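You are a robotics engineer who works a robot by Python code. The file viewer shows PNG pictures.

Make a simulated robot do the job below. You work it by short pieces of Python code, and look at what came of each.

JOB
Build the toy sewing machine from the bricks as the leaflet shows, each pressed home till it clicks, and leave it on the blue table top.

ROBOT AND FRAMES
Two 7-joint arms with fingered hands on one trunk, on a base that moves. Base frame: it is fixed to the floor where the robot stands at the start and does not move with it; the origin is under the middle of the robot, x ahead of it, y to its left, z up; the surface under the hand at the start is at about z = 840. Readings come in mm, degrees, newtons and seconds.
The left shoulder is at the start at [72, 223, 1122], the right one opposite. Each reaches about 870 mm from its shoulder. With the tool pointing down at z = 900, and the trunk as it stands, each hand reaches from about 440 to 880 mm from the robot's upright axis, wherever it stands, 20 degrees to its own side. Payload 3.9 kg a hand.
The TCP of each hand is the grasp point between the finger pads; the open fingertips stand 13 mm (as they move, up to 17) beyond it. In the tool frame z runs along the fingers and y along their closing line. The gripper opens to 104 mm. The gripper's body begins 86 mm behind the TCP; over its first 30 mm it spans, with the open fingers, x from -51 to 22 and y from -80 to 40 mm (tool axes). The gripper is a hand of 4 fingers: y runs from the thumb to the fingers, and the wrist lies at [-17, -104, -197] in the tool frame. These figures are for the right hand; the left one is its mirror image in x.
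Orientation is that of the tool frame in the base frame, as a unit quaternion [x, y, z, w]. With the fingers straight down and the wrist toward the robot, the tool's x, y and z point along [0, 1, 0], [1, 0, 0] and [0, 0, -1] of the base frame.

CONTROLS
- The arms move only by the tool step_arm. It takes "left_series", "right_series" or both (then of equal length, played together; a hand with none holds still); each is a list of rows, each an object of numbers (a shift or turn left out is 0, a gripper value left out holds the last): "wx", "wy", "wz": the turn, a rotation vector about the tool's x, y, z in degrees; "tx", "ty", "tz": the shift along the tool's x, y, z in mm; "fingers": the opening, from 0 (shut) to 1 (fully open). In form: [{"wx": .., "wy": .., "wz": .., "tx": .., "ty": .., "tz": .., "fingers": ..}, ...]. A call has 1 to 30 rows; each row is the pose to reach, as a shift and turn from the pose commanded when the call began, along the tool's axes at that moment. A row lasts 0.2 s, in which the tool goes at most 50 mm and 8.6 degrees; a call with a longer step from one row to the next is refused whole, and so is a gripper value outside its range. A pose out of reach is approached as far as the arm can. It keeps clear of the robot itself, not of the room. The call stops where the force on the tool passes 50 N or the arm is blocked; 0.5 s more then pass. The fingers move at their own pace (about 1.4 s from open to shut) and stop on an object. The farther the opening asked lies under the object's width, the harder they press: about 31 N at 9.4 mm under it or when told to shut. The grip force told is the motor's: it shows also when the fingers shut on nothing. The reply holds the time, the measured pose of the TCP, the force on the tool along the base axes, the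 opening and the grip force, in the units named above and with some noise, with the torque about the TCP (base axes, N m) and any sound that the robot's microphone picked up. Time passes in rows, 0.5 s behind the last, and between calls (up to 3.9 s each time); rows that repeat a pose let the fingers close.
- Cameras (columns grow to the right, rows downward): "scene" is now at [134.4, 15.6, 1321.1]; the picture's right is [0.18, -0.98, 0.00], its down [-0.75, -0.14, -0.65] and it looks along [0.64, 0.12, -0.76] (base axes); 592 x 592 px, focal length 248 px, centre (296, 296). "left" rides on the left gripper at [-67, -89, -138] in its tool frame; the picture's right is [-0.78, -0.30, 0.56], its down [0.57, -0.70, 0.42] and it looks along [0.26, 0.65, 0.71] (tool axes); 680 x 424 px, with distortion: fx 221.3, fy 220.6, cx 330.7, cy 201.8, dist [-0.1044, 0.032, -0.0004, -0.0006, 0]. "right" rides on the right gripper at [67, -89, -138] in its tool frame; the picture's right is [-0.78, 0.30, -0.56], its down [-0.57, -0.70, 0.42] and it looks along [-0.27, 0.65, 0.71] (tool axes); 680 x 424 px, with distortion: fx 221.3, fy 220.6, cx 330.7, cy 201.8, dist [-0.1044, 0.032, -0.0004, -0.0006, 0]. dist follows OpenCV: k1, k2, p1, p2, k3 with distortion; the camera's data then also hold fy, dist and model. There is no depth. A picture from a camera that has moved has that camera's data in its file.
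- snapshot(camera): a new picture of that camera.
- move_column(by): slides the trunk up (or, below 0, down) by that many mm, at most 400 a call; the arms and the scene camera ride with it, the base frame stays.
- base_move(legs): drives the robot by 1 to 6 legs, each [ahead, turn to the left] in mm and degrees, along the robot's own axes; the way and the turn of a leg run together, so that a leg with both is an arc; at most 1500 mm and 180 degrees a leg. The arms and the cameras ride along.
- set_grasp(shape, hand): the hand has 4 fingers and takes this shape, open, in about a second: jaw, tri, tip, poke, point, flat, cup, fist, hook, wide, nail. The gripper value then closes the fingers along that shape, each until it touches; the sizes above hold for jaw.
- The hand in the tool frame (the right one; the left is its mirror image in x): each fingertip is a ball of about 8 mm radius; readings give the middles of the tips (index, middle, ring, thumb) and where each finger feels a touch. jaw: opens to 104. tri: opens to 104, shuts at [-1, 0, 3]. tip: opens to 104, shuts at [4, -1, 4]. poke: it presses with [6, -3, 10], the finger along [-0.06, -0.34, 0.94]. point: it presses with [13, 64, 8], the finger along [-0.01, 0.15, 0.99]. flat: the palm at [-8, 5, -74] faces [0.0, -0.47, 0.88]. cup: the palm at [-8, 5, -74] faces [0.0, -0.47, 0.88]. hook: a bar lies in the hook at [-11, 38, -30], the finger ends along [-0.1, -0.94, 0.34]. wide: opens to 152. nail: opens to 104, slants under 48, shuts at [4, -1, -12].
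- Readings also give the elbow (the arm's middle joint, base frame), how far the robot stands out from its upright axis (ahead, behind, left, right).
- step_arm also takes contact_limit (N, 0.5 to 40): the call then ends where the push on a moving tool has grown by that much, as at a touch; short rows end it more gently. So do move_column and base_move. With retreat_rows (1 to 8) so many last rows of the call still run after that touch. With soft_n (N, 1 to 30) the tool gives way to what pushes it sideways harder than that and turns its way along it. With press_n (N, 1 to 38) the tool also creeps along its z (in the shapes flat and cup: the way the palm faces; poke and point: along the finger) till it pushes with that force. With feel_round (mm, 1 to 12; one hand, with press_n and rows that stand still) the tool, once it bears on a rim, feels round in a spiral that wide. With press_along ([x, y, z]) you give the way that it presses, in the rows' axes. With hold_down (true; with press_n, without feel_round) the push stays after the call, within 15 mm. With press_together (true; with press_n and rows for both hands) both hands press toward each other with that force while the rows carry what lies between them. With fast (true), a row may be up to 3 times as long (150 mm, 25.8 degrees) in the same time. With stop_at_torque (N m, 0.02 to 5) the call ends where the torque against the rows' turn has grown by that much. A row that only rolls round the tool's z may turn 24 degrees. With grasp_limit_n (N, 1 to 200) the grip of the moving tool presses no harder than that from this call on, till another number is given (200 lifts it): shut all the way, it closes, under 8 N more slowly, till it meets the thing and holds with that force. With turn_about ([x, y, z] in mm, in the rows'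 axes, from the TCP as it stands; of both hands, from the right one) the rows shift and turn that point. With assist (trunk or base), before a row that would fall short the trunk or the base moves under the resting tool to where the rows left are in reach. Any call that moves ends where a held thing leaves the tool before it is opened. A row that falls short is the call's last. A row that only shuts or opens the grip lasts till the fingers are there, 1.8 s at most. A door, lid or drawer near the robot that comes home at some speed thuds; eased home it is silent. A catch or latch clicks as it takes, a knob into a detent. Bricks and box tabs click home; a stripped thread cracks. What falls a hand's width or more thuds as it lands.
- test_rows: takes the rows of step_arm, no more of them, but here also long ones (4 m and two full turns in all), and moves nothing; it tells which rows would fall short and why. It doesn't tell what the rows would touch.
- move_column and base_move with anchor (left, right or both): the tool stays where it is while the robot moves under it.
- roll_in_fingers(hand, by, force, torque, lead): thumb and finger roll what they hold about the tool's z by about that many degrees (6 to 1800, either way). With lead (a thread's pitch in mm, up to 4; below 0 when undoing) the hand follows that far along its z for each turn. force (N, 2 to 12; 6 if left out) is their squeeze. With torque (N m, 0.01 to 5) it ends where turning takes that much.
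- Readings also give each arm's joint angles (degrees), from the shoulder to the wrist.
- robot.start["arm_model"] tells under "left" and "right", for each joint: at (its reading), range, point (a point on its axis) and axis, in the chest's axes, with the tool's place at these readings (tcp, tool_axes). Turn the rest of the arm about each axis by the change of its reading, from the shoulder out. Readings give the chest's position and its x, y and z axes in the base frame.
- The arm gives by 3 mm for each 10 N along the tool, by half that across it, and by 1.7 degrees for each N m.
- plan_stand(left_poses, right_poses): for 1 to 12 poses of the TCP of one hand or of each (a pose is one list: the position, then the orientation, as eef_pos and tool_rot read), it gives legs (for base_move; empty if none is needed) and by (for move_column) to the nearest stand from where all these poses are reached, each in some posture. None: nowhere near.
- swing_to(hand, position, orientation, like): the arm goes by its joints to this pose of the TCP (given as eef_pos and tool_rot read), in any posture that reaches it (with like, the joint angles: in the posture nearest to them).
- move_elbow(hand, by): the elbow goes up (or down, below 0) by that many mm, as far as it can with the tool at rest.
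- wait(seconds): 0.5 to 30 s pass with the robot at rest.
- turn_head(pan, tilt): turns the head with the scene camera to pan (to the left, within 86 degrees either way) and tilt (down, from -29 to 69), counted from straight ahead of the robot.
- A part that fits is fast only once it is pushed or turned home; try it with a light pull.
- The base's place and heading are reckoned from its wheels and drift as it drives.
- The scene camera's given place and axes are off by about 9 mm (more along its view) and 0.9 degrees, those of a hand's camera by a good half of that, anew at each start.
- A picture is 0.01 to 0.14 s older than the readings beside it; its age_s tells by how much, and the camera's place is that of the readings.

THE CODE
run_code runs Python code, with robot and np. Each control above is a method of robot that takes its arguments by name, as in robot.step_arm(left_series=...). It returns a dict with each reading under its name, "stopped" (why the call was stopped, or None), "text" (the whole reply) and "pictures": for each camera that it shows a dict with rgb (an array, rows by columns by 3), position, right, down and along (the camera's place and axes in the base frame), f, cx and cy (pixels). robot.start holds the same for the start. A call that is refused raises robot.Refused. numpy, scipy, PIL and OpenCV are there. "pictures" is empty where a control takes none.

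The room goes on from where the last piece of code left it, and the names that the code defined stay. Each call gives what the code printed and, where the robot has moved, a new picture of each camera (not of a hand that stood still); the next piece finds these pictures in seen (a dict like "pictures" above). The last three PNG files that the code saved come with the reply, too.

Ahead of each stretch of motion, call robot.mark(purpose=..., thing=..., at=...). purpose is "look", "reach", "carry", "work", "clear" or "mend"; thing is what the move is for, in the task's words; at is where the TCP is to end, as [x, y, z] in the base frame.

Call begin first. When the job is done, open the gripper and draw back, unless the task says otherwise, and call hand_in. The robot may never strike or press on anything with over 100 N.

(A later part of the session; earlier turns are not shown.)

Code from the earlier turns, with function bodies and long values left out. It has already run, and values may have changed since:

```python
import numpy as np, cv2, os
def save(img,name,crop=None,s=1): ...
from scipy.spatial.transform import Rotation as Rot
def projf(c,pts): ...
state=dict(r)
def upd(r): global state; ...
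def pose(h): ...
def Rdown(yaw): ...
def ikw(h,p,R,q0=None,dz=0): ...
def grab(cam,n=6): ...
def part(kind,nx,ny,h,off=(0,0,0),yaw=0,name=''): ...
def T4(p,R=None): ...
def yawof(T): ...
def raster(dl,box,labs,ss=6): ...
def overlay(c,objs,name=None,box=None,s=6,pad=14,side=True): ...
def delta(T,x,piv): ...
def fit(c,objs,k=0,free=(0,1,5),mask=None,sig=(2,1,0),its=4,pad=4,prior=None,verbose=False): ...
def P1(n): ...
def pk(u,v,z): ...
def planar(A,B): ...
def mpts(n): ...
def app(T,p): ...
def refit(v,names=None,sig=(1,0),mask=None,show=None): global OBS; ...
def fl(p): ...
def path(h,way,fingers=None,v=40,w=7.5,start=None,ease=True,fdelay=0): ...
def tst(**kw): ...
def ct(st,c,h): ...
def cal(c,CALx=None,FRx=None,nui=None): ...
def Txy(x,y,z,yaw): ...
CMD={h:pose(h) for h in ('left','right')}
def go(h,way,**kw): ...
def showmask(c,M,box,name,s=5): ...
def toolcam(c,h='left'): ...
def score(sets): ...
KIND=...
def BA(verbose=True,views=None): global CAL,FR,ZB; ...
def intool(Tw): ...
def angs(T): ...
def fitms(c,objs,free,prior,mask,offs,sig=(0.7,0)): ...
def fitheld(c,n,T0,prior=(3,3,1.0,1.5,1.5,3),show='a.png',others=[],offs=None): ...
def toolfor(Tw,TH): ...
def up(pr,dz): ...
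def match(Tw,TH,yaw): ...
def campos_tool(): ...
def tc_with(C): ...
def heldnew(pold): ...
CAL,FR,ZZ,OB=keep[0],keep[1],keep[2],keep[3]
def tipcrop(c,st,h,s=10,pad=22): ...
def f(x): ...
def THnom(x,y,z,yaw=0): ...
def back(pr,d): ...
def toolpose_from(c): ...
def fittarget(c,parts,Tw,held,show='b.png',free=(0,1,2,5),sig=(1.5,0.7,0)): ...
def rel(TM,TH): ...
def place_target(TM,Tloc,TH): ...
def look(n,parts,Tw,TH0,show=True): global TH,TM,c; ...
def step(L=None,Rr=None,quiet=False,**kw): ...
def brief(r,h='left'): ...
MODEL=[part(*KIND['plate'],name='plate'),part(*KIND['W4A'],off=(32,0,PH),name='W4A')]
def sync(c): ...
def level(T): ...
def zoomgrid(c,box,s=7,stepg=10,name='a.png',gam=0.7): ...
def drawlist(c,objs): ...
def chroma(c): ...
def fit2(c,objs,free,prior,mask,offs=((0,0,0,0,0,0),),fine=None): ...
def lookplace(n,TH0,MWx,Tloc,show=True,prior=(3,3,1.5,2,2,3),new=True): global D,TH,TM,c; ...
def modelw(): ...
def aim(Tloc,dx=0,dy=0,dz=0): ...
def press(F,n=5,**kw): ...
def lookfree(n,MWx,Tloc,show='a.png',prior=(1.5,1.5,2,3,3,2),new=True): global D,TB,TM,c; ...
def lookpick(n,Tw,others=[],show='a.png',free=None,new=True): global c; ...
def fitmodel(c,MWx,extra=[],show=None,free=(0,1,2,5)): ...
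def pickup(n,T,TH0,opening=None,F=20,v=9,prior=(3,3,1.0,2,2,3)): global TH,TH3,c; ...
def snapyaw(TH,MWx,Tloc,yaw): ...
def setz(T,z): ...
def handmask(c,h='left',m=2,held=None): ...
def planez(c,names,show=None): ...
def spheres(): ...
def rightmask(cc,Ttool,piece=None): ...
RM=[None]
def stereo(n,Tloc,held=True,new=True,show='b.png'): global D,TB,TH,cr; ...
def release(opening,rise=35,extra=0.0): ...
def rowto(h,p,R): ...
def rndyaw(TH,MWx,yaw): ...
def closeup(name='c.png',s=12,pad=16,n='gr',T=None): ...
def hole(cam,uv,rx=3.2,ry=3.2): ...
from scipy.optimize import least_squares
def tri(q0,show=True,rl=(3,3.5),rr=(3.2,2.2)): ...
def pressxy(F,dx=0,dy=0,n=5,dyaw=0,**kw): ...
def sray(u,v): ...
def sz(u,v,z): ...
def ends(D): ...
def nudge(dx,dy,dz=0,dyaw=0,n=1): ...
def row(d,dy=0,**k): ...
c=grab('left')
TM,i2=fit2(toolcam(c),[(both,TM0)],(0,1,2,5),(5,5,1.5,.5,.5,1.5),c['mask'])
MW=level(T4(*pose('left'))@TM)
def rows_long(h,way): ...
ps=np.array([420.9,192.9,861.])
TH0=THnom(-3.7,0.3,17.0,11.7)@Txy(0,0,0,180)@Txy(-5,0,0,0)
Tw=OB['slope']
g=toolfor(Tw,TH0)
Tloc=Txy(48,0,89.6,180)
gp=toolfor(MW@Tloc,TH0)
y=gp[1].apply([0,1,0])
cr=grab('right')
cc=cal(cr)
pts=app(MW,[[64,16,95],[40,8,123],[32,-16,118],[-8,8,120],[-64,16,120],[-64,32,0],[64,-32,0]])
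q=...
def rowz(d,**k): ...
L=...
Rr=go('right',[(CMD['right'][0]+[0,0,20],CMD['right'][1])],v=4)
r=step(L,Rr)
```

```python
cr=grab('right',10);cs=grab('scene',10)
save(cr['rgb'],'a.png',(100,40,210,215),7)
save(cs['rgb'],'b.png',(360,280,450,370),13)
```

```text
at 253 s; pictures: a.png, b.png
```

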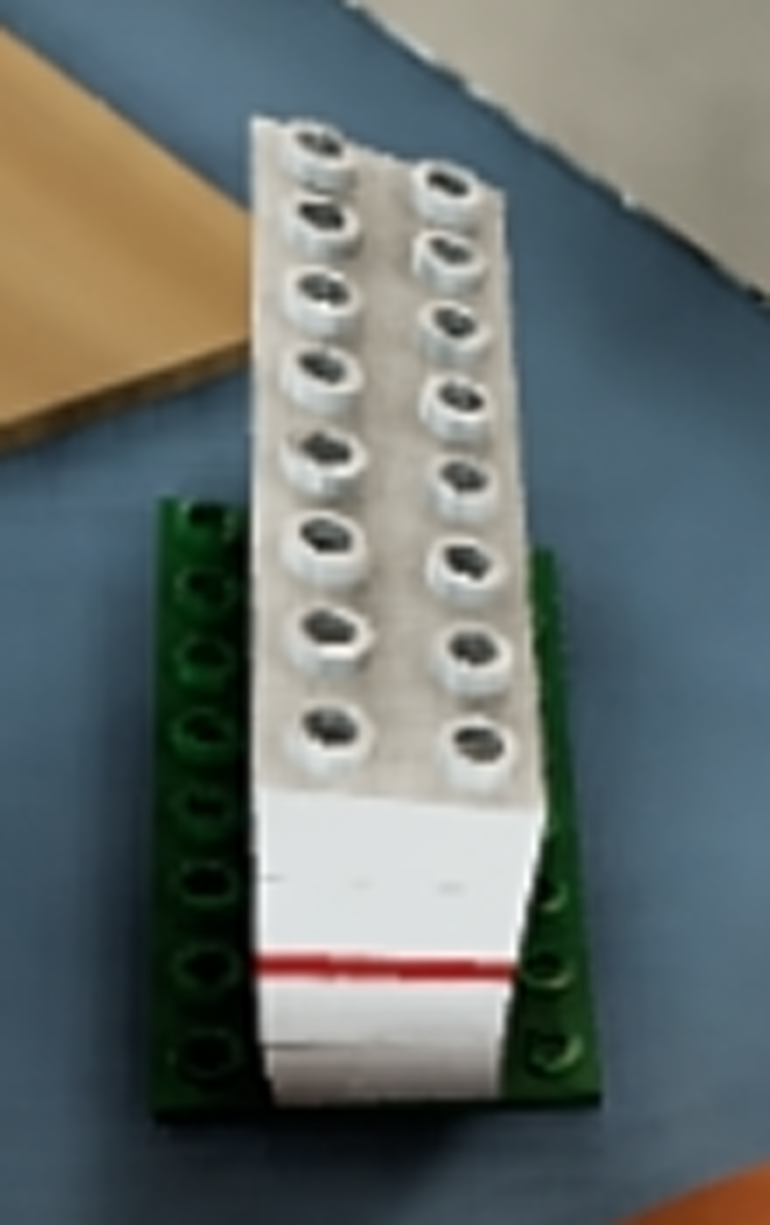

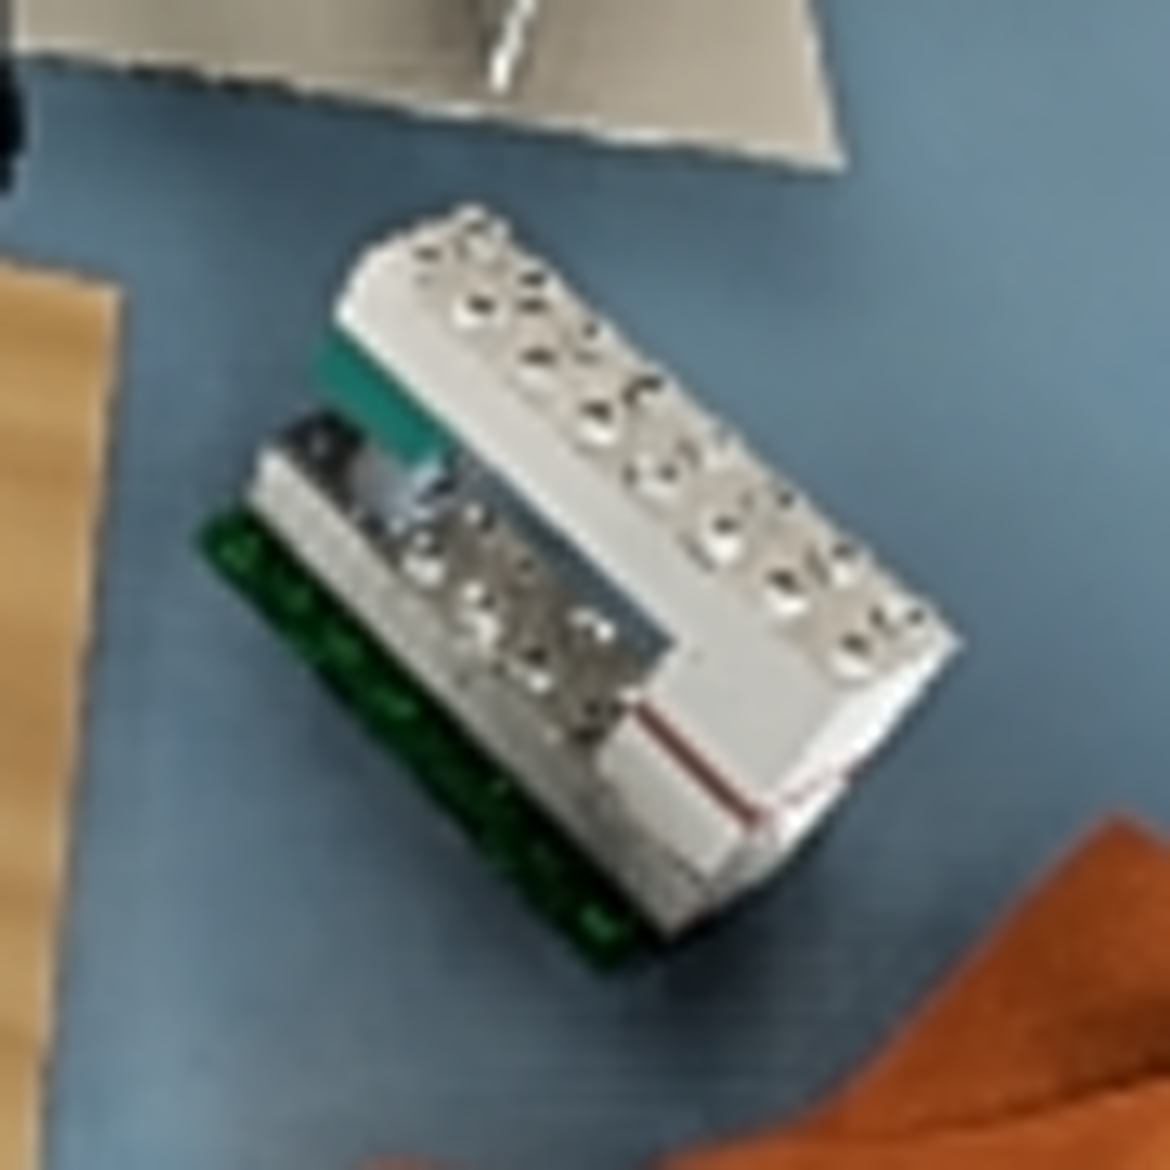

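```python
names=[p['name'] for p in MODEL];print(names)
LOW=[p for p in MODEL if p['name'] in('plate','W4A','W4B','gplate')];UPP=[p for p in MODEL if p['name'] in('W2b','rplate','W2a','teal','W8')]
NEED=[p for p in MODEL if p['name']=='gr']
print(len(LOW),len(UPP))
cc=cal(cr);sc=cal(cs)
print(projf(cc,app(MW,[[-64,32,6.4],[-64,-32,6.4],[64,32,6.4],[64,-32,6.4],[-64,16,89.6],[-64,-16,89.6],[64,16,89.6],[64,-16,89.6]])).round(1))
```

```text
['plate', 'W4A', 'W4B', 'W2b', 'gplate', 'rplate', 'gr', 'W2a', 'teal', 'W8']
4 5
[[ 96.5 190.3]
 [167.2 194.3]
 [117.3 104.2]
 [174.8 116.4]
 [ 97.7 144.4]
 [146.1 151. ]
 [123.4  48.8]
 [161.3  61.4]]
at 253 s; pictures: none, as the robot has not moved
```

```python
def pnp(cam,T0,pts,uv,free,prior):
    def f(x):
        d=np.zeros(6);d[list(free)]=x
        return np.r_[(projf(cam,app(delta(T0,d,T0[:3,3]),pts))-uv).ravel(),x/np.array(prior)[list(free)]*0.5]
    s=least_squares(f,np.zeros(len(free)));d=np.zeros(6);d[list(free)]=s.x
    return delta(T0,d,T0[:3,3]),np.round(s.fun[:2*len(pts)],1)
M0=MW.copy();M0[2,3]=837.2
ML,e=pnp(cc,M0,[[-64,32,6.4],[-64,-32,6.4],[64,32,6.4],[64,-32,6.4]],np.array([[121.3,197.9],[185.3,195.6],[122.4,110.6],[178.4,117.9]]),(0,1,2,5),(50,50,2,1,1,30));print(ML[:3,3],yawof(ML),e)
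MU,e=pnp(cc,ML,[[-64,16,89.6],[-64,-16,89.6],[64,16,89.6],[64,-16,89.6]],np.array([[135.9,151.4],[177.4,155.0],[135.3,56.0],[171.4,66.7]]),range(6),(3,3,3,20,20,5));print(e)
nomask=np.zeros(cc['rgb'].shape[:2],bool)
for it in range(2):
    MU,i1=fit(cc,[(UPP,MU),(LOW,ML)],free=range(6),mask=nomask,sig=(1,0),prior=(4,4,4,5,5,5),its=8)
    ML,i2=fit(cc,[(LOW,ML),(UPP,MU)],free=(0,1,2,5),mask=nomask,sig=(0.7,0),prior=(4,4,1.5,1,1,3),its=8)
X=np.linalg.inv(ML)@MU;print('base',ML[:3,3],yawof(ML),i1['rms'],i2['rms']);print('upper in base',np.round(X[:3,3],2),np.round(Rot.from_matrix(X[:3,:3]).as_euler('ZYX',degrees=True),2))
P=np.array([[-48,16,25.6],[-48,-16,25.6],[-48,0,25.6],[40,8,32],[40,8,51.2],[0,0,89.6]]);print(np.round(app(X,P)-P,2))
overlay(cc,[(LOW,ML),(UPP,MU),(NEED,MU)],'a.png',s=7)
MLs,i2=fit2(sc,[(LOW,ML),(UPP+NEED,MU)],(0,1,5),(6,6,1,1,1,3),np.zeros(sc['rgb'].shape[:2],bool))
print(MLs[:3,3],yawof(MLs));overlay(sc,[(LOW,MLs),(UPP,MLs@X),(NEED,MLs@X)],'b.png',s=9,pad=8);
```

```text
[ 538.4 -101.7  836.5] 42.73069222764148 [-0.2 -0.1  0.3 -0.2 -0.3  0.1  0.3  0.2]
[-0.1  0.1  0.1 -0.1  0.2 -0.  -0.3 -0. ]
base [ 538.  -102.   836.8] 42.58641180293784 15.069287126343534 9.562707978730337
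upper in base [-0.5  1.8  1.6] [0.2 0.6 4.1]
[[-0.3 -0.2  3.2]
 [-0.2 -0.2  0.9]
 [-0.3 -0.2  2. ]
 [-0.2 -0.5  1.8]
 [-0.  -1.8  1.7]
 [ 0.4 -4.7  1.4]]
[ 539.  -104.   836.8] 42.98213962579426
at 253 s; pictures: a.png, b.png
```

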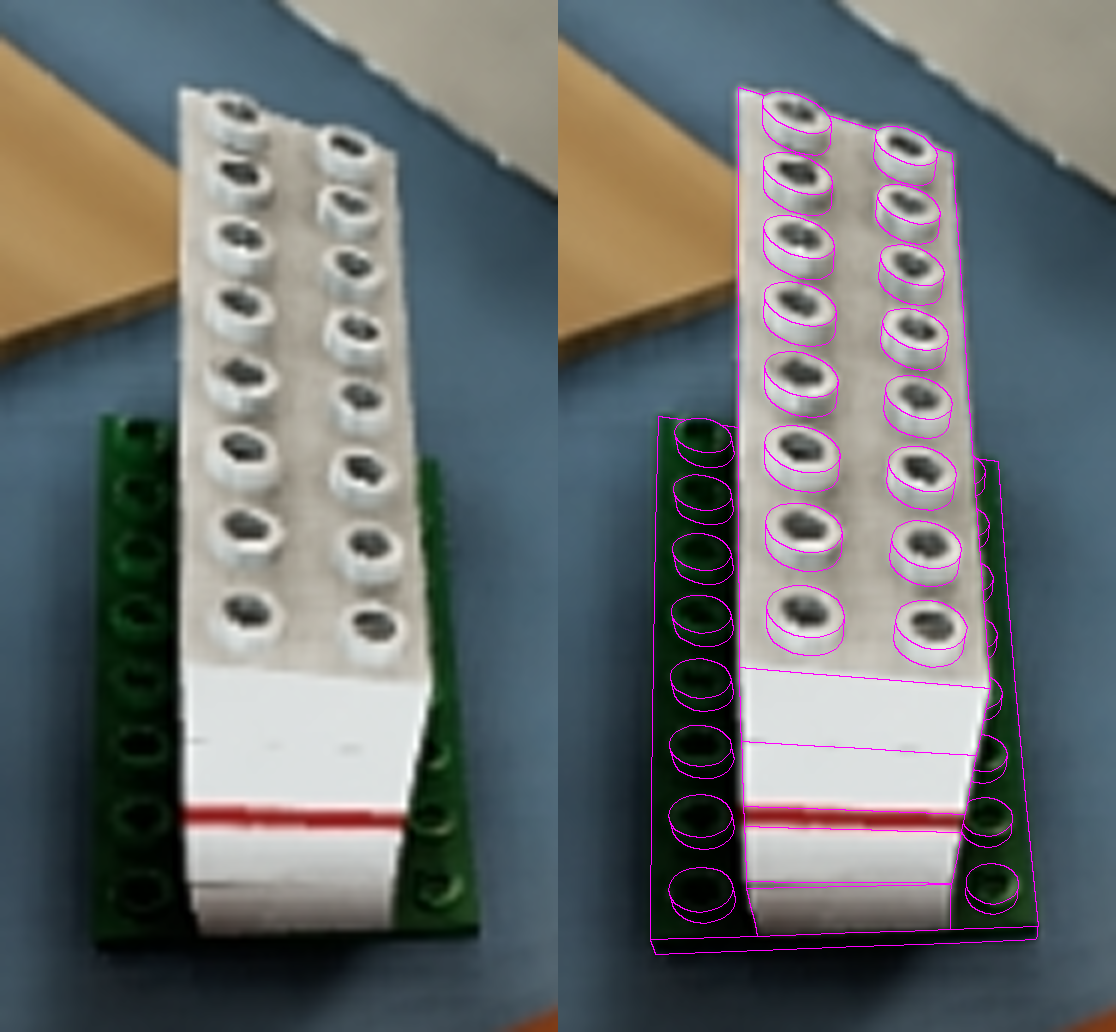

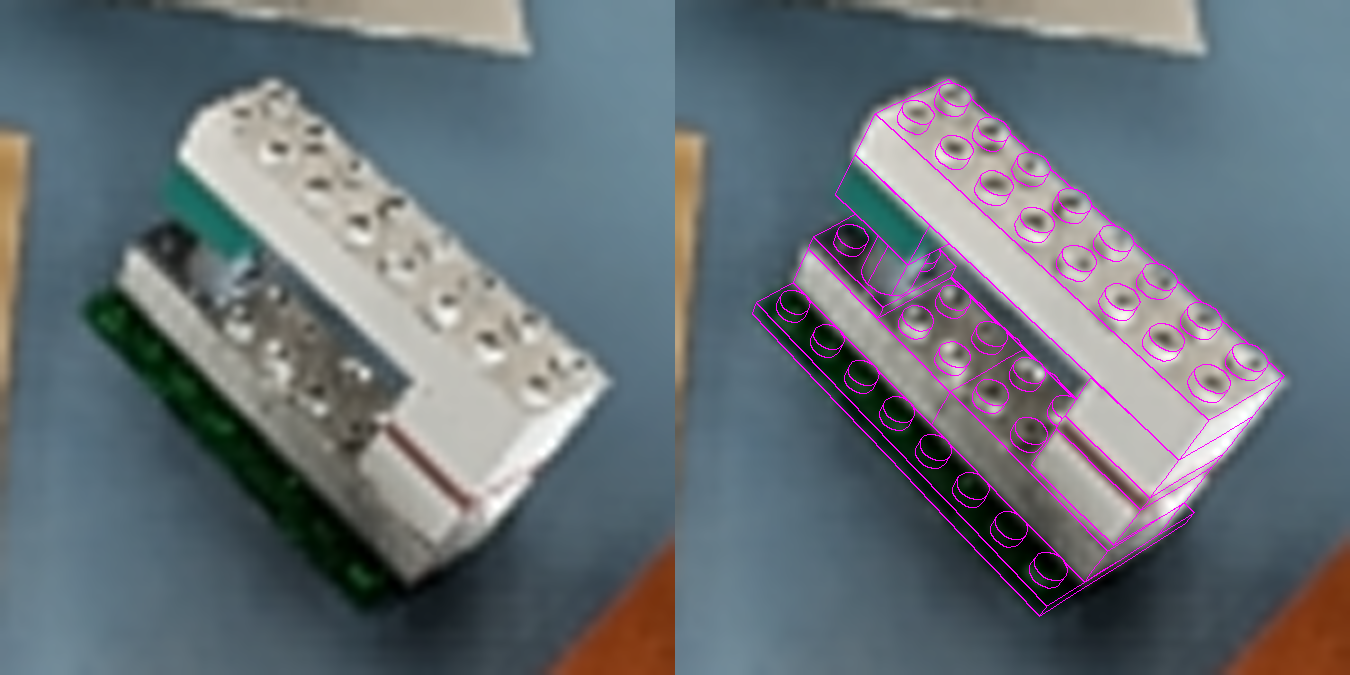

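```python
XU=X.copy();MW=level(ML.copy());MW[:3,3]+=np.array([0,-0.5,838.4-MW[2,3]])
THW=THnom(-3.7,0.3,15.5,11.7)@Txy(38,0,0,0)   # pose of the long brick in the tool
gU=toolfor(MW@XU@Txy(0,0,70.4,0),THW);print(gU[0],gU[1].apply([0,1,0]))
robot.mark(purpose='mend',thing='white 2x8 brick',at=fl(gU[0]))
p0,R0=CMD['left']
L1=go('left',[(p0+[5,-12,22],Rdown(-200)),(np.array([448,110,945.]),Rdown(-150)),(np.array([478,10,965.]),Rdown(-95)),(gU[0]+[-8,25,42],Rdown(-48)),up(gU,36),up(gU,26)],v=40,w=8.3,fingers=50/104);print(len(L1),L1[-1])
```

```text
[ 515.2 -128.2  926.1] [ 0.8 -0.6 -0.1]
27 {'tx': 175.943, 'ty': -282.022, 'tz': -62.081, 'wx': -0.186, 'wy': 6.076, 'wz': 173.341, 'fingers': 0.4807692307692308}
at 253 s; pictures: none, as the robot has not moved
```

```python
print([round(w['wz']) for w in L1])
r=step(L1)
def lookmend(XU0,new=True):
    global c,cr,TM,TU,MLr
    if new:c=grab('left');cr=grab('right')
    tc=toolcam(c);c['mask']=handmask(c);cc=cal(cr)
    if abs(state['left_wrist_force'][2])<2: sync(c)
    TM=np.linalg.inv(T4(*pose('left')))@MW
    allp=LOW+[dict(p) for p in UPP+NEED]
    TM,i=fit2(tc,[(LOW,TM),(UPP+NEED,TM@XU0)],(0,1,2,5),(5,5,1.5,.5,.5,1.5),c['mask']);TU=TM@XU0
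    for it in range(2):
        TU,i1=fit(tc,[(UPP,TU),(LOW,TM),(NEED,TU)],free=range(6),mask=c['mask'],sig=(0.7,0),prior=(2,2,2,3,2,2),its=6)
        TM,i2=fit(tc,[(LOW,TM),(UPP+NEED,TU)],free=(0,1,2,5),mask=c['mask'],sig=(0,),prior=(3,3,1.5,.5,.5,1.5),its=6)
    Xl=np.linalg.inv(TM)@TU
    Mr=MLr;mask=rightmask(cc,Mr@np.linalg.inv(TM));Ur=Mr@XU0
    for it in range(2):
        Mr,j2=fit(cc,[(LOW,Mr),(UPP,Ur)],free=(0,1,2,5),mask=mask,sig=(1,0),prior=(4,4,1.5,1,1,3),its=6)
        if it==0:Ur=Mr@XU0
        Ur,j1=fit(cc,[(UPP,Ur),(LOW,Mr)],free=range(6),mask=mask,sig=(1,0),prior=(3,3,3,4,3,3),its=6)
    MLr=Mr;Xr=np.linalg.inv(Mr)@Ur
    P=np.array([[-48,16,25.6],[-48,-16,25.6],[40,8,32],[-38,0,82]])
    for nm,Xx in(('left ',Xl),('right',Xr)):print(nm,np.round(Rot.from_matrix(Xx[:3,:3]).as_euler('ZYX',degrees=True),1),np.round(app(Xx,P)-P,1).tolist())
    print('rms',round(i1['rms'],1),round(i2['rms'],1),round(j1['rms'],1),round(j2['rms'],1),'base(right)',Mr[:3,3],round(yawof(Mr),2),'grip point in tool',app(TU,[-38,0,70.4])[0])
    overlay(tc,[(LOW,TM),(UPP+NEED,TU)],'a.png',s=7);overlay(cc,[(LOW,Mr),(UPP+NEED,Ur)],'b.png',s=6)
    return Xl,Xr
MLr=ML.copy()
Xl,Xr=lookmend(XU)
```

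```text
[-4, -12, -19, -26, -34, -41, -48, -56, -63, -70, -78, -85, -92, -100, -107, -114, -122, -129, -136, -144, -151, -158, -166, -173, 180, 174, 173]
left hand would fall short: row 25 (row 25: the arm would meet the robot's body; short by 12.0 mm and 276.0 degrees; another posture of the arm reaches the last pose; with assist the robot looks for a place from which the rows are in reach)
left fingertips at the last pose, as now bent (base frame): [[533.0, -152.0, 946.0], [520.0, -119.0, 997.0], [528.0, -102.0, 1007.0], [488.0, -109.0, 951.0]]
Traceback (most recent call last):
  File "code145", line 2, in <module>
    r=step(L1)
  File "code54", line 9, in step
    if not t.startswith('every'): print(t);raise RuntimeError('not in reach')
                                           ^^^^^^^^^^^^^^^^^^^^^^^^^^^^^^^^^^
RuntimeError: not in reach
at 253 s; pictures: scene
```

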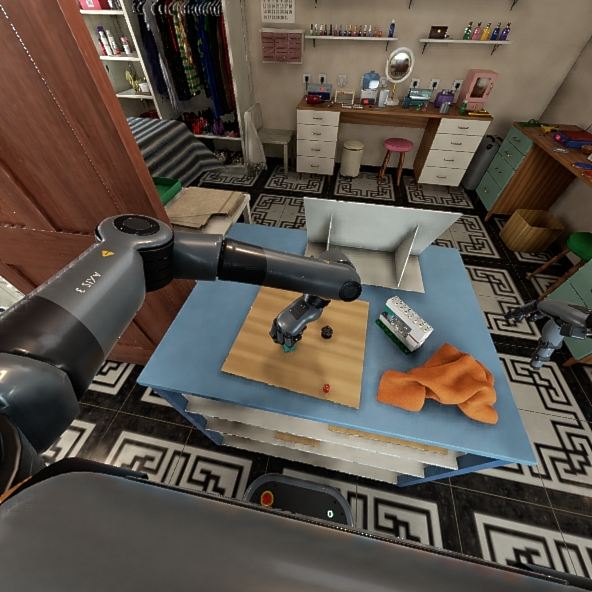

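```python
def unwrap(rows):
    prev=np.zeros(3)
    for w in rows:
        v=np.array([w['wx'],w['wy'],w['wz']]);n=np.linalg.norm(v)
        if n>90:
            v2=v*(1-360/n)
            if np.linalg.norm(v2-prev)<np.linalg.norm(v-prev):v=v2
        w['wx'],w['wy'],w['wz']=[round(float(x),3) for x in v];prev=v
    return rows
L1=unwrap(L1);print([round(w['wz']) for w in L1])
def lookmend(XU0,new=True):
    global c,cr,TM,TU,MLr
    if new:c=grab('left');cr=grab('right')
    tc=toolcam(c);c['mask']=handmask(c);cc=cal(cr)
    if abs(state['left_wrist_force'][2])<2: sync(c)
    TM=np.linalg.inv(T4(*pose('left')))@MW
    TM,i=fit2(tc,[(LOW,TM),(UPP+NEED,TM@XU0)],(0,1,2,5),(5,5,1.5,.5,.5,1.5),c['mask']);TU=TM@XU0
    for it in range(2):
        TU,i1=fit(tc,[(UPP,TU),(LOW,TM),(NEED,TU)],free=range(6),mask=c['mask'],sig=(0.7,0),prior=(2,2,2,3,2,2),its=6)
        TM,i2=fit(tc,[(LOW,TM),(UPP+NEED,TU)],free=(0,1,2,5),mask=c['mask'],sig=(0,),prior=(3,3,1.5,.5,.5,1.5),its=6)
    Xl=np.linalg.inv(TM)@TU
    Mr=MLr;mask=rightmask(cc,Mr@np.linalg.inv(TM));Ur=Mr@XU0
    for it in range(2):
        Mr,j2=fit(cc,[(LOW,Mr),(UPP,Ur)],free=(0,1,2,5),mask=mask,sig=(1,0),prior=(4,4,1.5,1,1,3),its=6)
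        if it==0:Ur=Mr@XU0
        Ur,j1=fit(cc,[(UPP,Ur),(LOW,Mr)],free=range(6),mask=mask,sig=(1,0),prior=(3,3,3,4,3,3),its=6)
    MLr=Mr;Xr=np.linalg.inv(Mr)@Ur
    P=np.array([[-48,16,25.6],[-48,-16,25.6],[40,8,32],[-38,0,82]])
    for nm,Xx in(('left ',Xl),('right',Xr)):print(nm,np.round(Rot.from_matrix(Xx[:3,:3]).as_euler('ZYX',degrees=True),1),np.round(app(Xx,P)-P,1).tolist())
    print('rms',round(i1['rms'],1),round(i2['rms'],1),round(j1['rms'],1),round(j2['rms'],1),'base(right)',Mr[:3,3],round(yawof(Mr),2),'grip point in tool',app(TU,[-38,0,70.4])[0])
    overlay(tc,[(LOW,TM),(UPP+NEED,TU)],'a.png',s=7);overlay(cc,[(LOW,Mr),(UPP+NEED,Ur)],'b.png',s=6)
    return Xl,Xr
MLr=ML.copy()
r=step(L1)
Xl,Xr=lookmend(XU)
```

```text
[-4, -12, -19, -26, -34, -41, -48, -56, -63, -70, -78, -85, -92, -100, -107, -114, -122, -129, -136, -144, -151, -158, -166, -173, -180, -186, -186]
stopped: None | t 259.3 | pos [ 513.5 -126.5  951.3] yaw -35.32 tilt 0.31 -4.09 | F [0.1, -0.4, -0.4] M [-0.01, -0.05, -0.01] | open 49.1 0.1
   tips [[-10.0, 32.0, 3.7], [10.3, -3.0, -44.9], [30.0, -6.9, -53.8], [0.4, -34.1, 3.4]]
   meas-cmd [-1.7  1.7 -0.8]
left  [-0.1  0.6  3.8] [[-0.0, -0.3, 2.1], [-0.1, -0.2, -0.0], [0.0, -0.9, 0.6], [0.5, -4.0, 0.8]]
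right [0.2 0.8 4.2] [[-0.8, -0.0, 4.1], [-0.7, 0.1, 1.7], [-0.7, -0.2, 2.3], [-0.0, -4.1, 2.6]]
rms 14.4 9.9 24.3 10.1 base(right) [ 538.5 -101.9  835.9] 42.54 grip point in tool [-2.7  2.2 42.8]
at 259 s; pictures: scene, left, a.png, b.png
```

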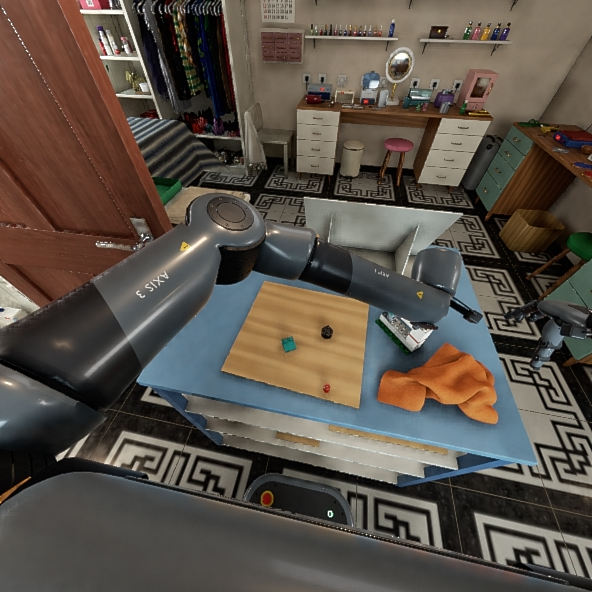

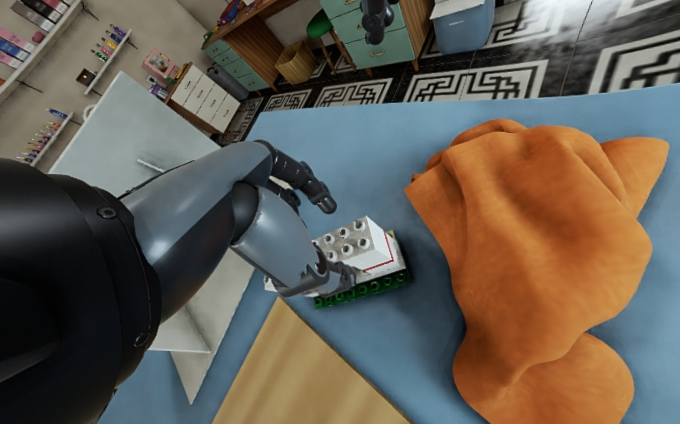

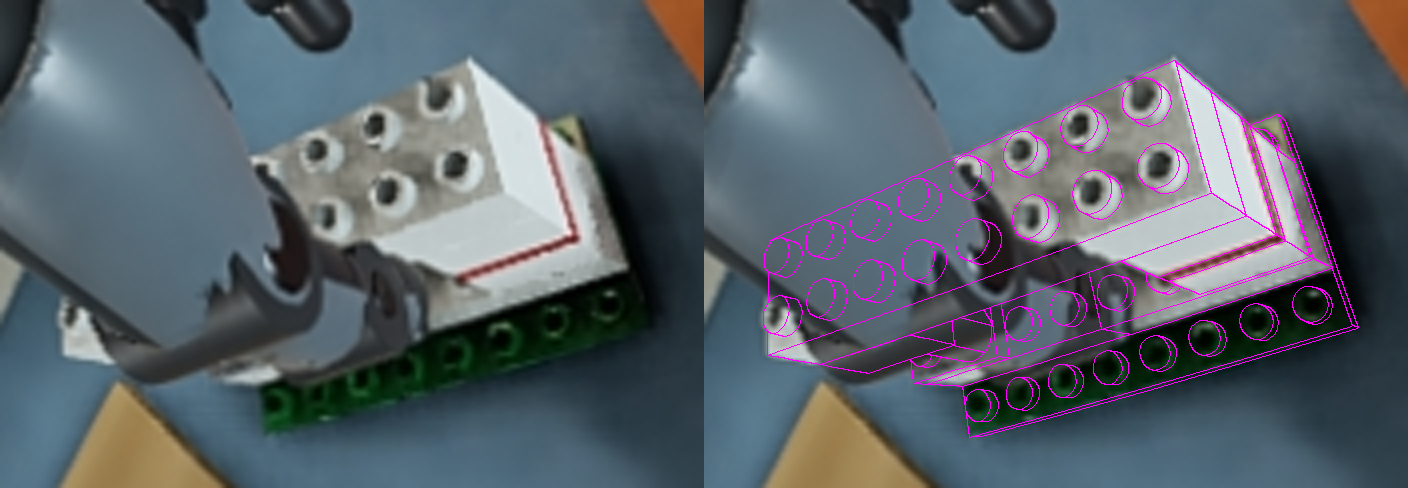

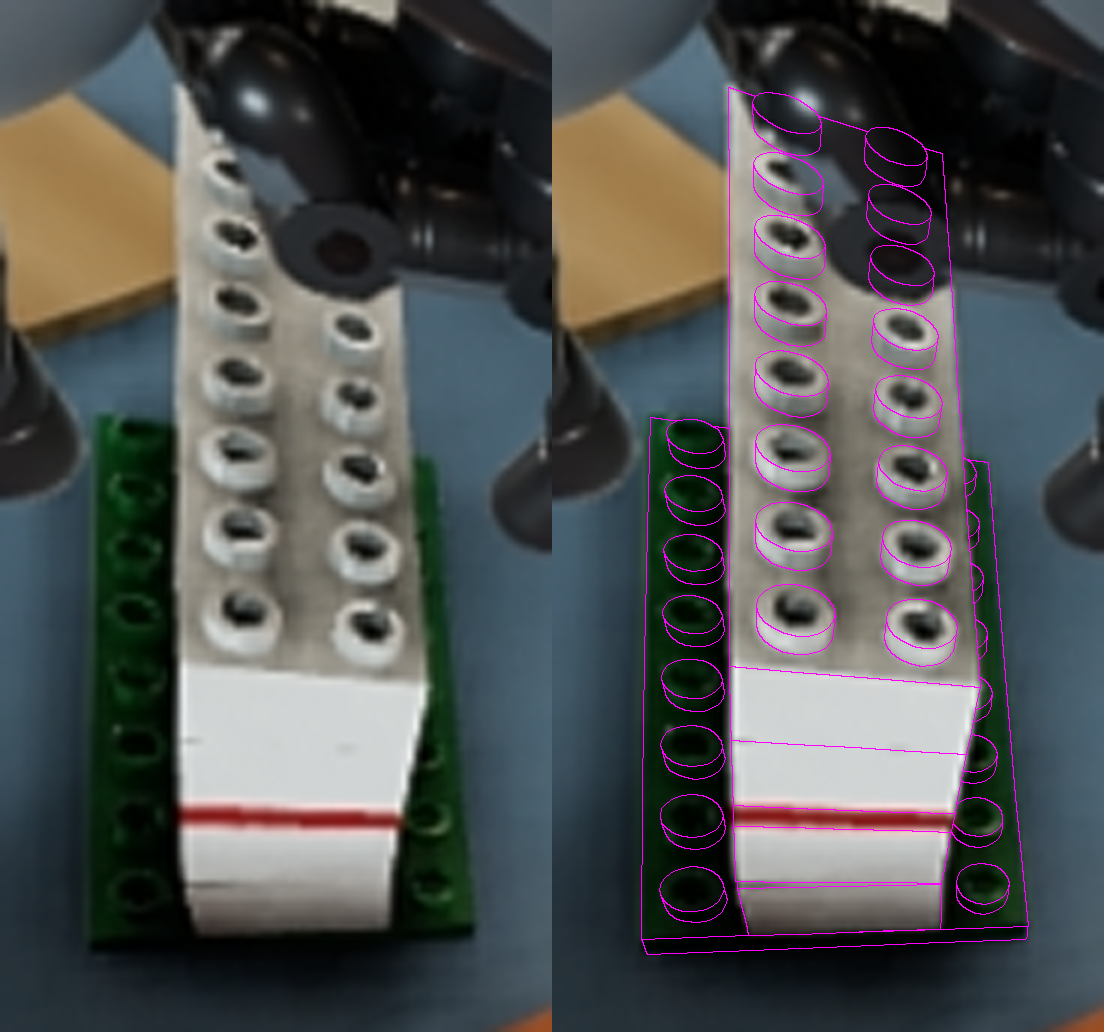

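```python
print(state['left_joint angles'],state['left_elbow'])
Twu=T4(*CMD['left'])@TU@Txy(0,0,70.4,0)
THW=THnom(-3.5,0.6,15.2,11.7)@Txy(38,0,0,0)
g=toolfor(Twu,THW);print(g[0],CMD['left'][0])
rows=go('left',[back(g,12),g],v=9,fingers=44/104);rows+=[dict(rows[-1]),dict(rows[-1],fingers=0.0)]
r=step(rows,grasp_limit_n=28)
Xl,Xr=lookmend(XU)
```

```text
[91.7, 9.6, -96.4, 78.2, 61.9, -48.1, 65.0] [323.2, 250.8, 1256.8]
[ 514.5 -125.4  923.5] [ 514.3 -126.5  951.1]
stopped: None | t 261.7 | pos [ 514.8 -126.6  923.7] yaw -35.67 tilt 0.45 -4.14 | F [0.0, -0.1, 0.1] M [-0.01, -0.04, 0.01] | open 28.9 27.9
   tips [[-9.4, 19.5, 3.9], [10.8, -2.8, -47.5], [30.4, -6.5, -55.7], [0.6, -20.7, 1.5]]
   >> left_mean force: [-0.03, 0.04, -0.2]
   >> left_touch: [[-5.8, 15.3, 4.3], -, -, [-0.3, -16.0, 2.3]]
   meas-cmd [ 0.3 -1.2  0.2]
left  [-0.8  1.   5.4] [[-1.3, -0.0, 5.6], [-1.8, 0.1, 2.6], [-1.3, -1.8, 3.3], [-0.7, -5.4, 3.6]]
right [-5.9  0.5  5.4] [[3.6, -1.8, 4.7], [0.4, -1.5, 1.7], [2.3, -11.3, 3.2], [1.9, -8.0, 2.9]]
rms 20.8 10.2 16.8 20.0 base(right) [ 538.5 -101.5  838.3] 40.12 grip point in tool [-0.1  2.2 13.5]
at 262 s; pictures: scene, left, a.png, b.png
```

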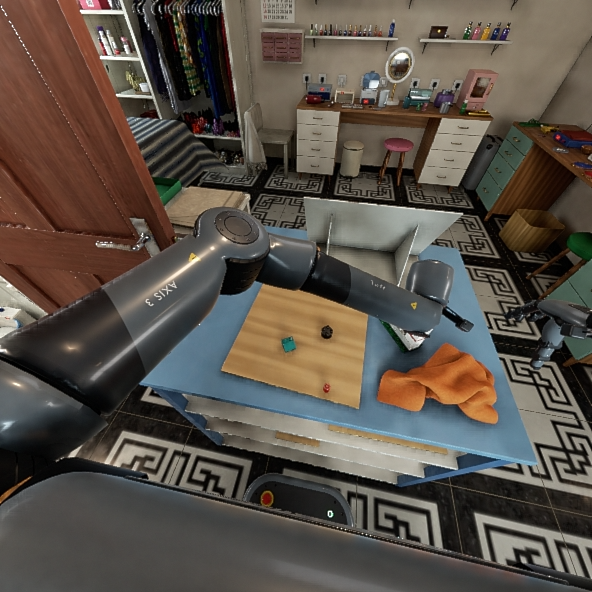

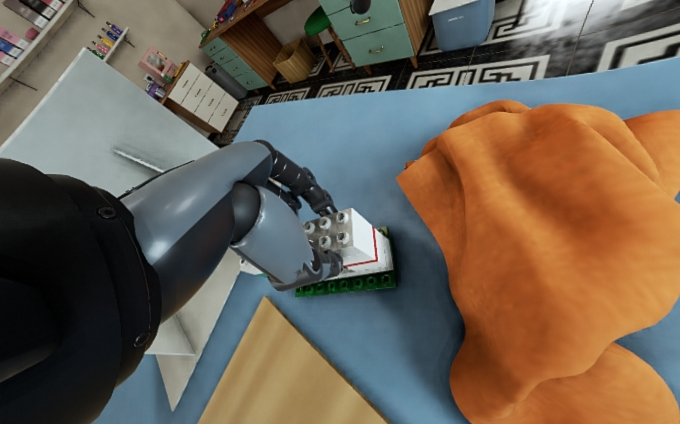

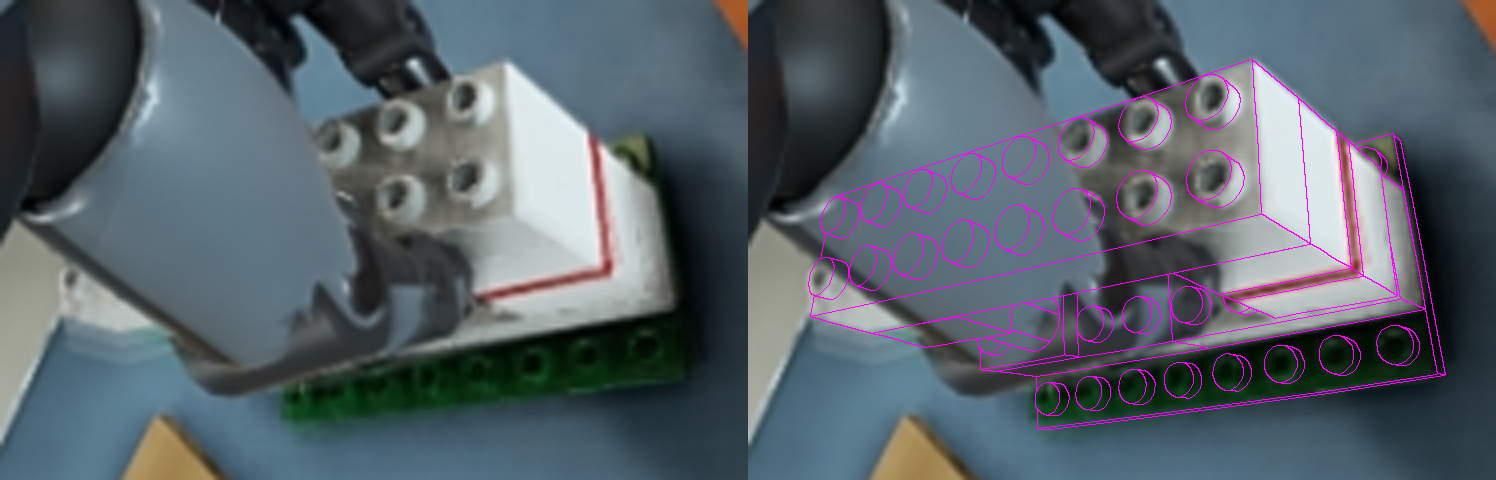

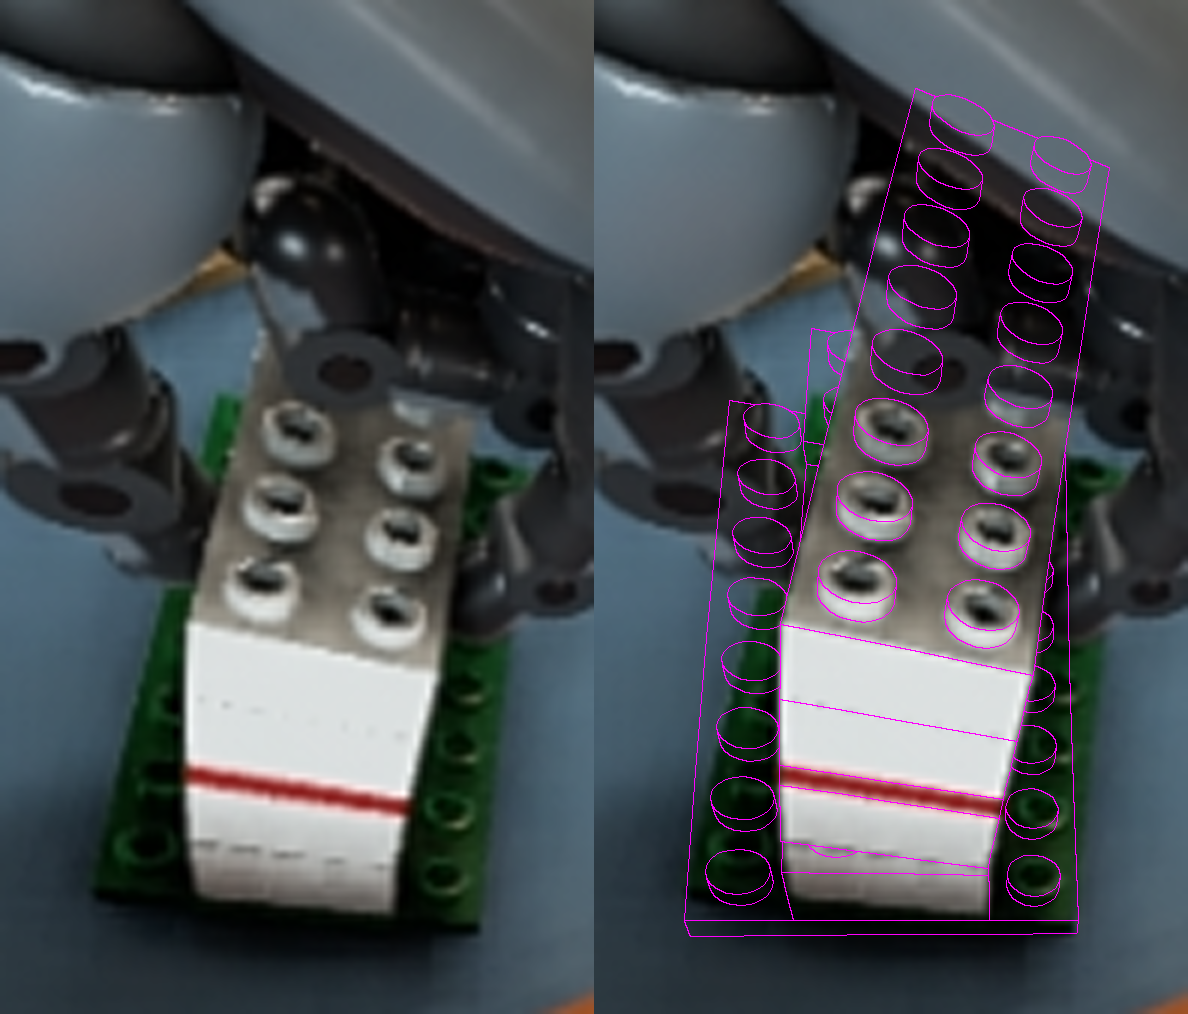

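```python
c=grab('left');cr=grab('right')
save(c['rgb'],'a.png',(225,190,410,310),8);save(cr['rgb'],'b.png',(110,70,230,220),8)
cs=grab('scene');save(cs['rgb'],'c.png',(360,280,450,370),10)
```

```text
at 262 s; pictures: a.png, b.png, c.png
```

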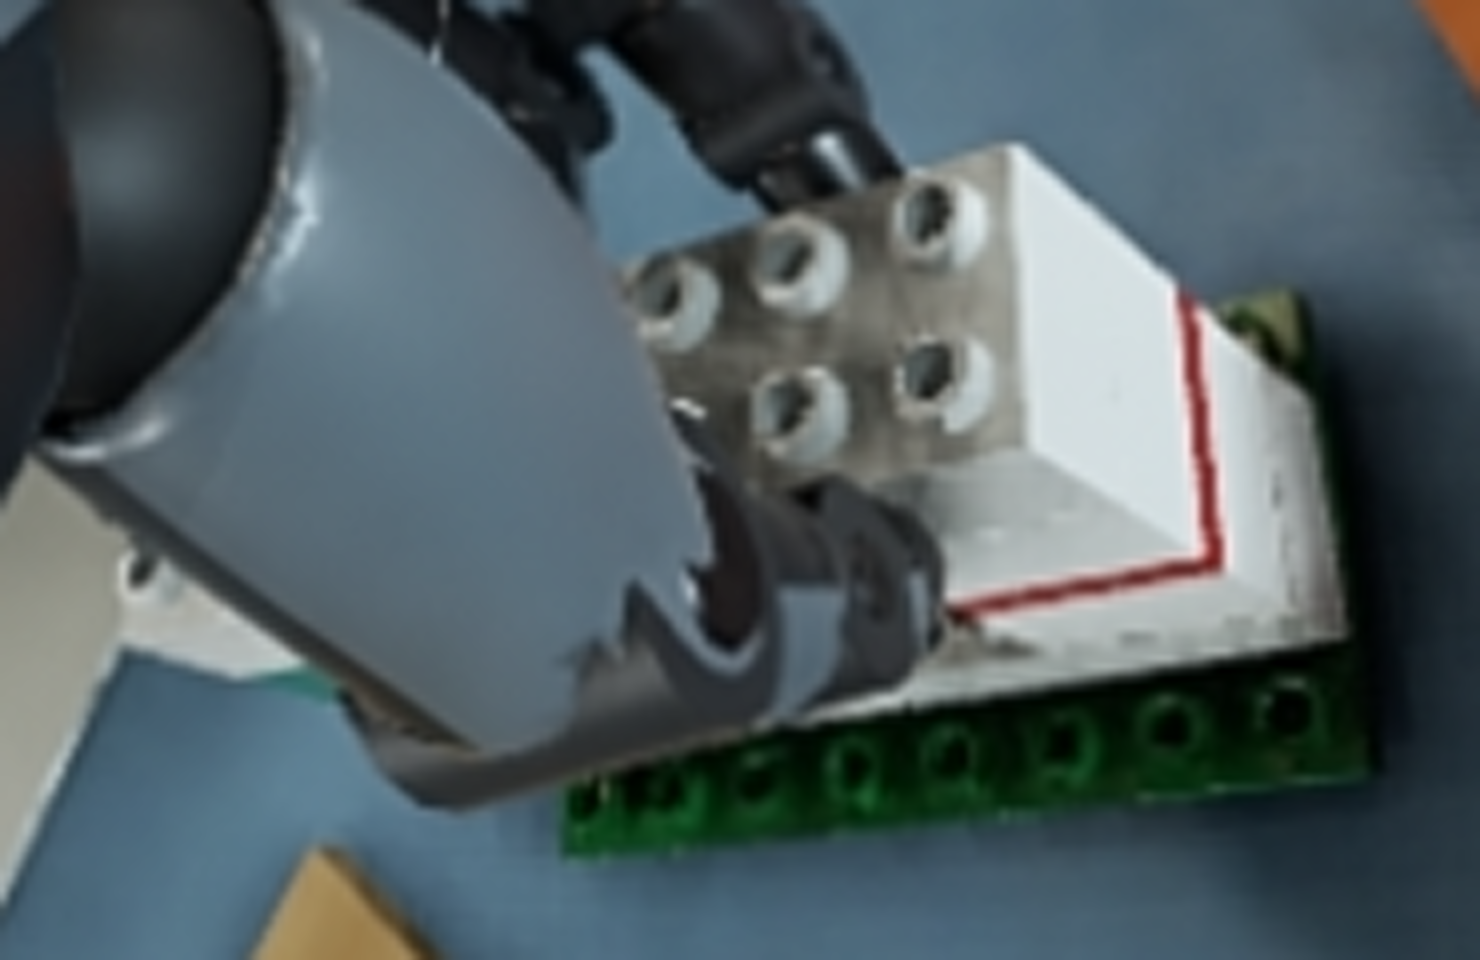

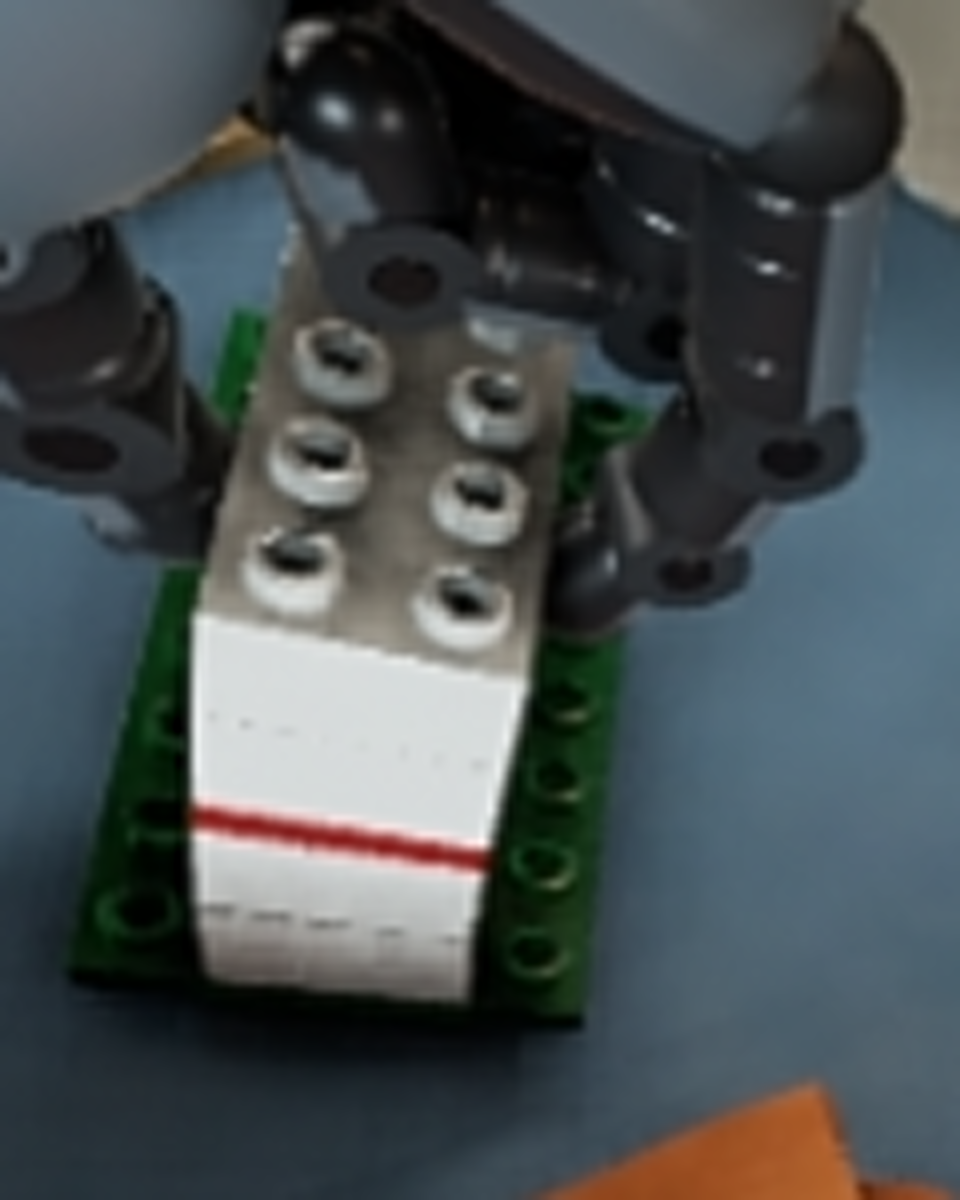

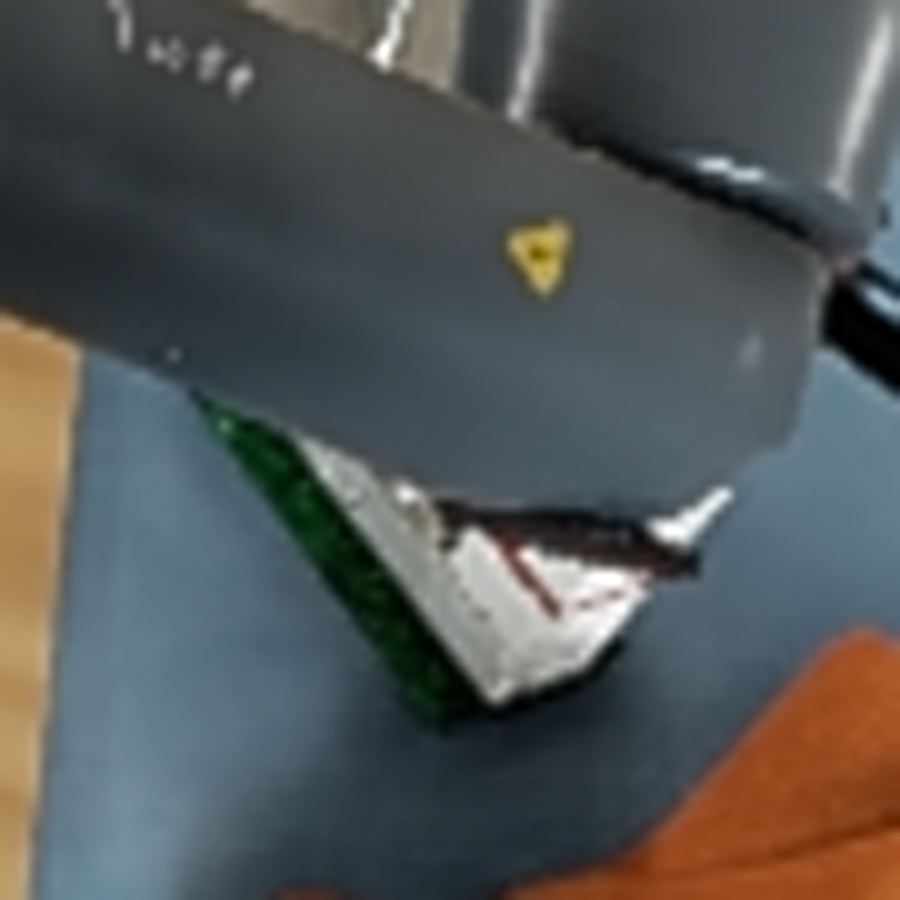

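```python
cc=cal(cr)
ML2,e=pnp(cc,ML,[[-64,32,6.4],[-64,-32,6.4],[64,32,6.4]],np.array([[117.9,191.1],[182.4,196.8],[138.9,108.3]]),(0,1,2,5),(50,50,1,1,1,30));print(ML2[:3,3],yawof(ML2),e)
MLr=ML2;MW=level(ML2.copy());MW[2,3]=838.4
Xl,Xr=lookmend(XU,new=False)
print(level(T4(*CMD['left'])@TM)[:3,3],yawof(T4(*CMD['left'])@TM),angs(TU))
```

```text
[ 544.9 -104.9  837.2] 33.72946050822582 [-0.2 -0.1  0.2 -0.3 -0.   0.6]
left  [-0.3  1.   5.4] [[-0.2, -0.5, 2.9], [-0.4, -0.4, -0.2], [-0.1, -1.5, 0.5], [0.7, -5.8, 0.9]]
right [0.6 0.6 5.4] [[-1.2, -0.5, 5.1], [-0.9, -0.4, 2.1], [-1.0, -0.2, 3.5], [-0.4, -5.6, 3.2]]
rms 24.5 10.2 16.6 12.7 base(right) [ 544.8 -104.9  837.9] 33.72 grip point in tool [ 0.4  2.7 14.9]
[ 544.3 -102.5  837.7] 33.988460300641606 [ 1.4  0.3 20.6]
at 262 s; pictures: a.png, b.png
```

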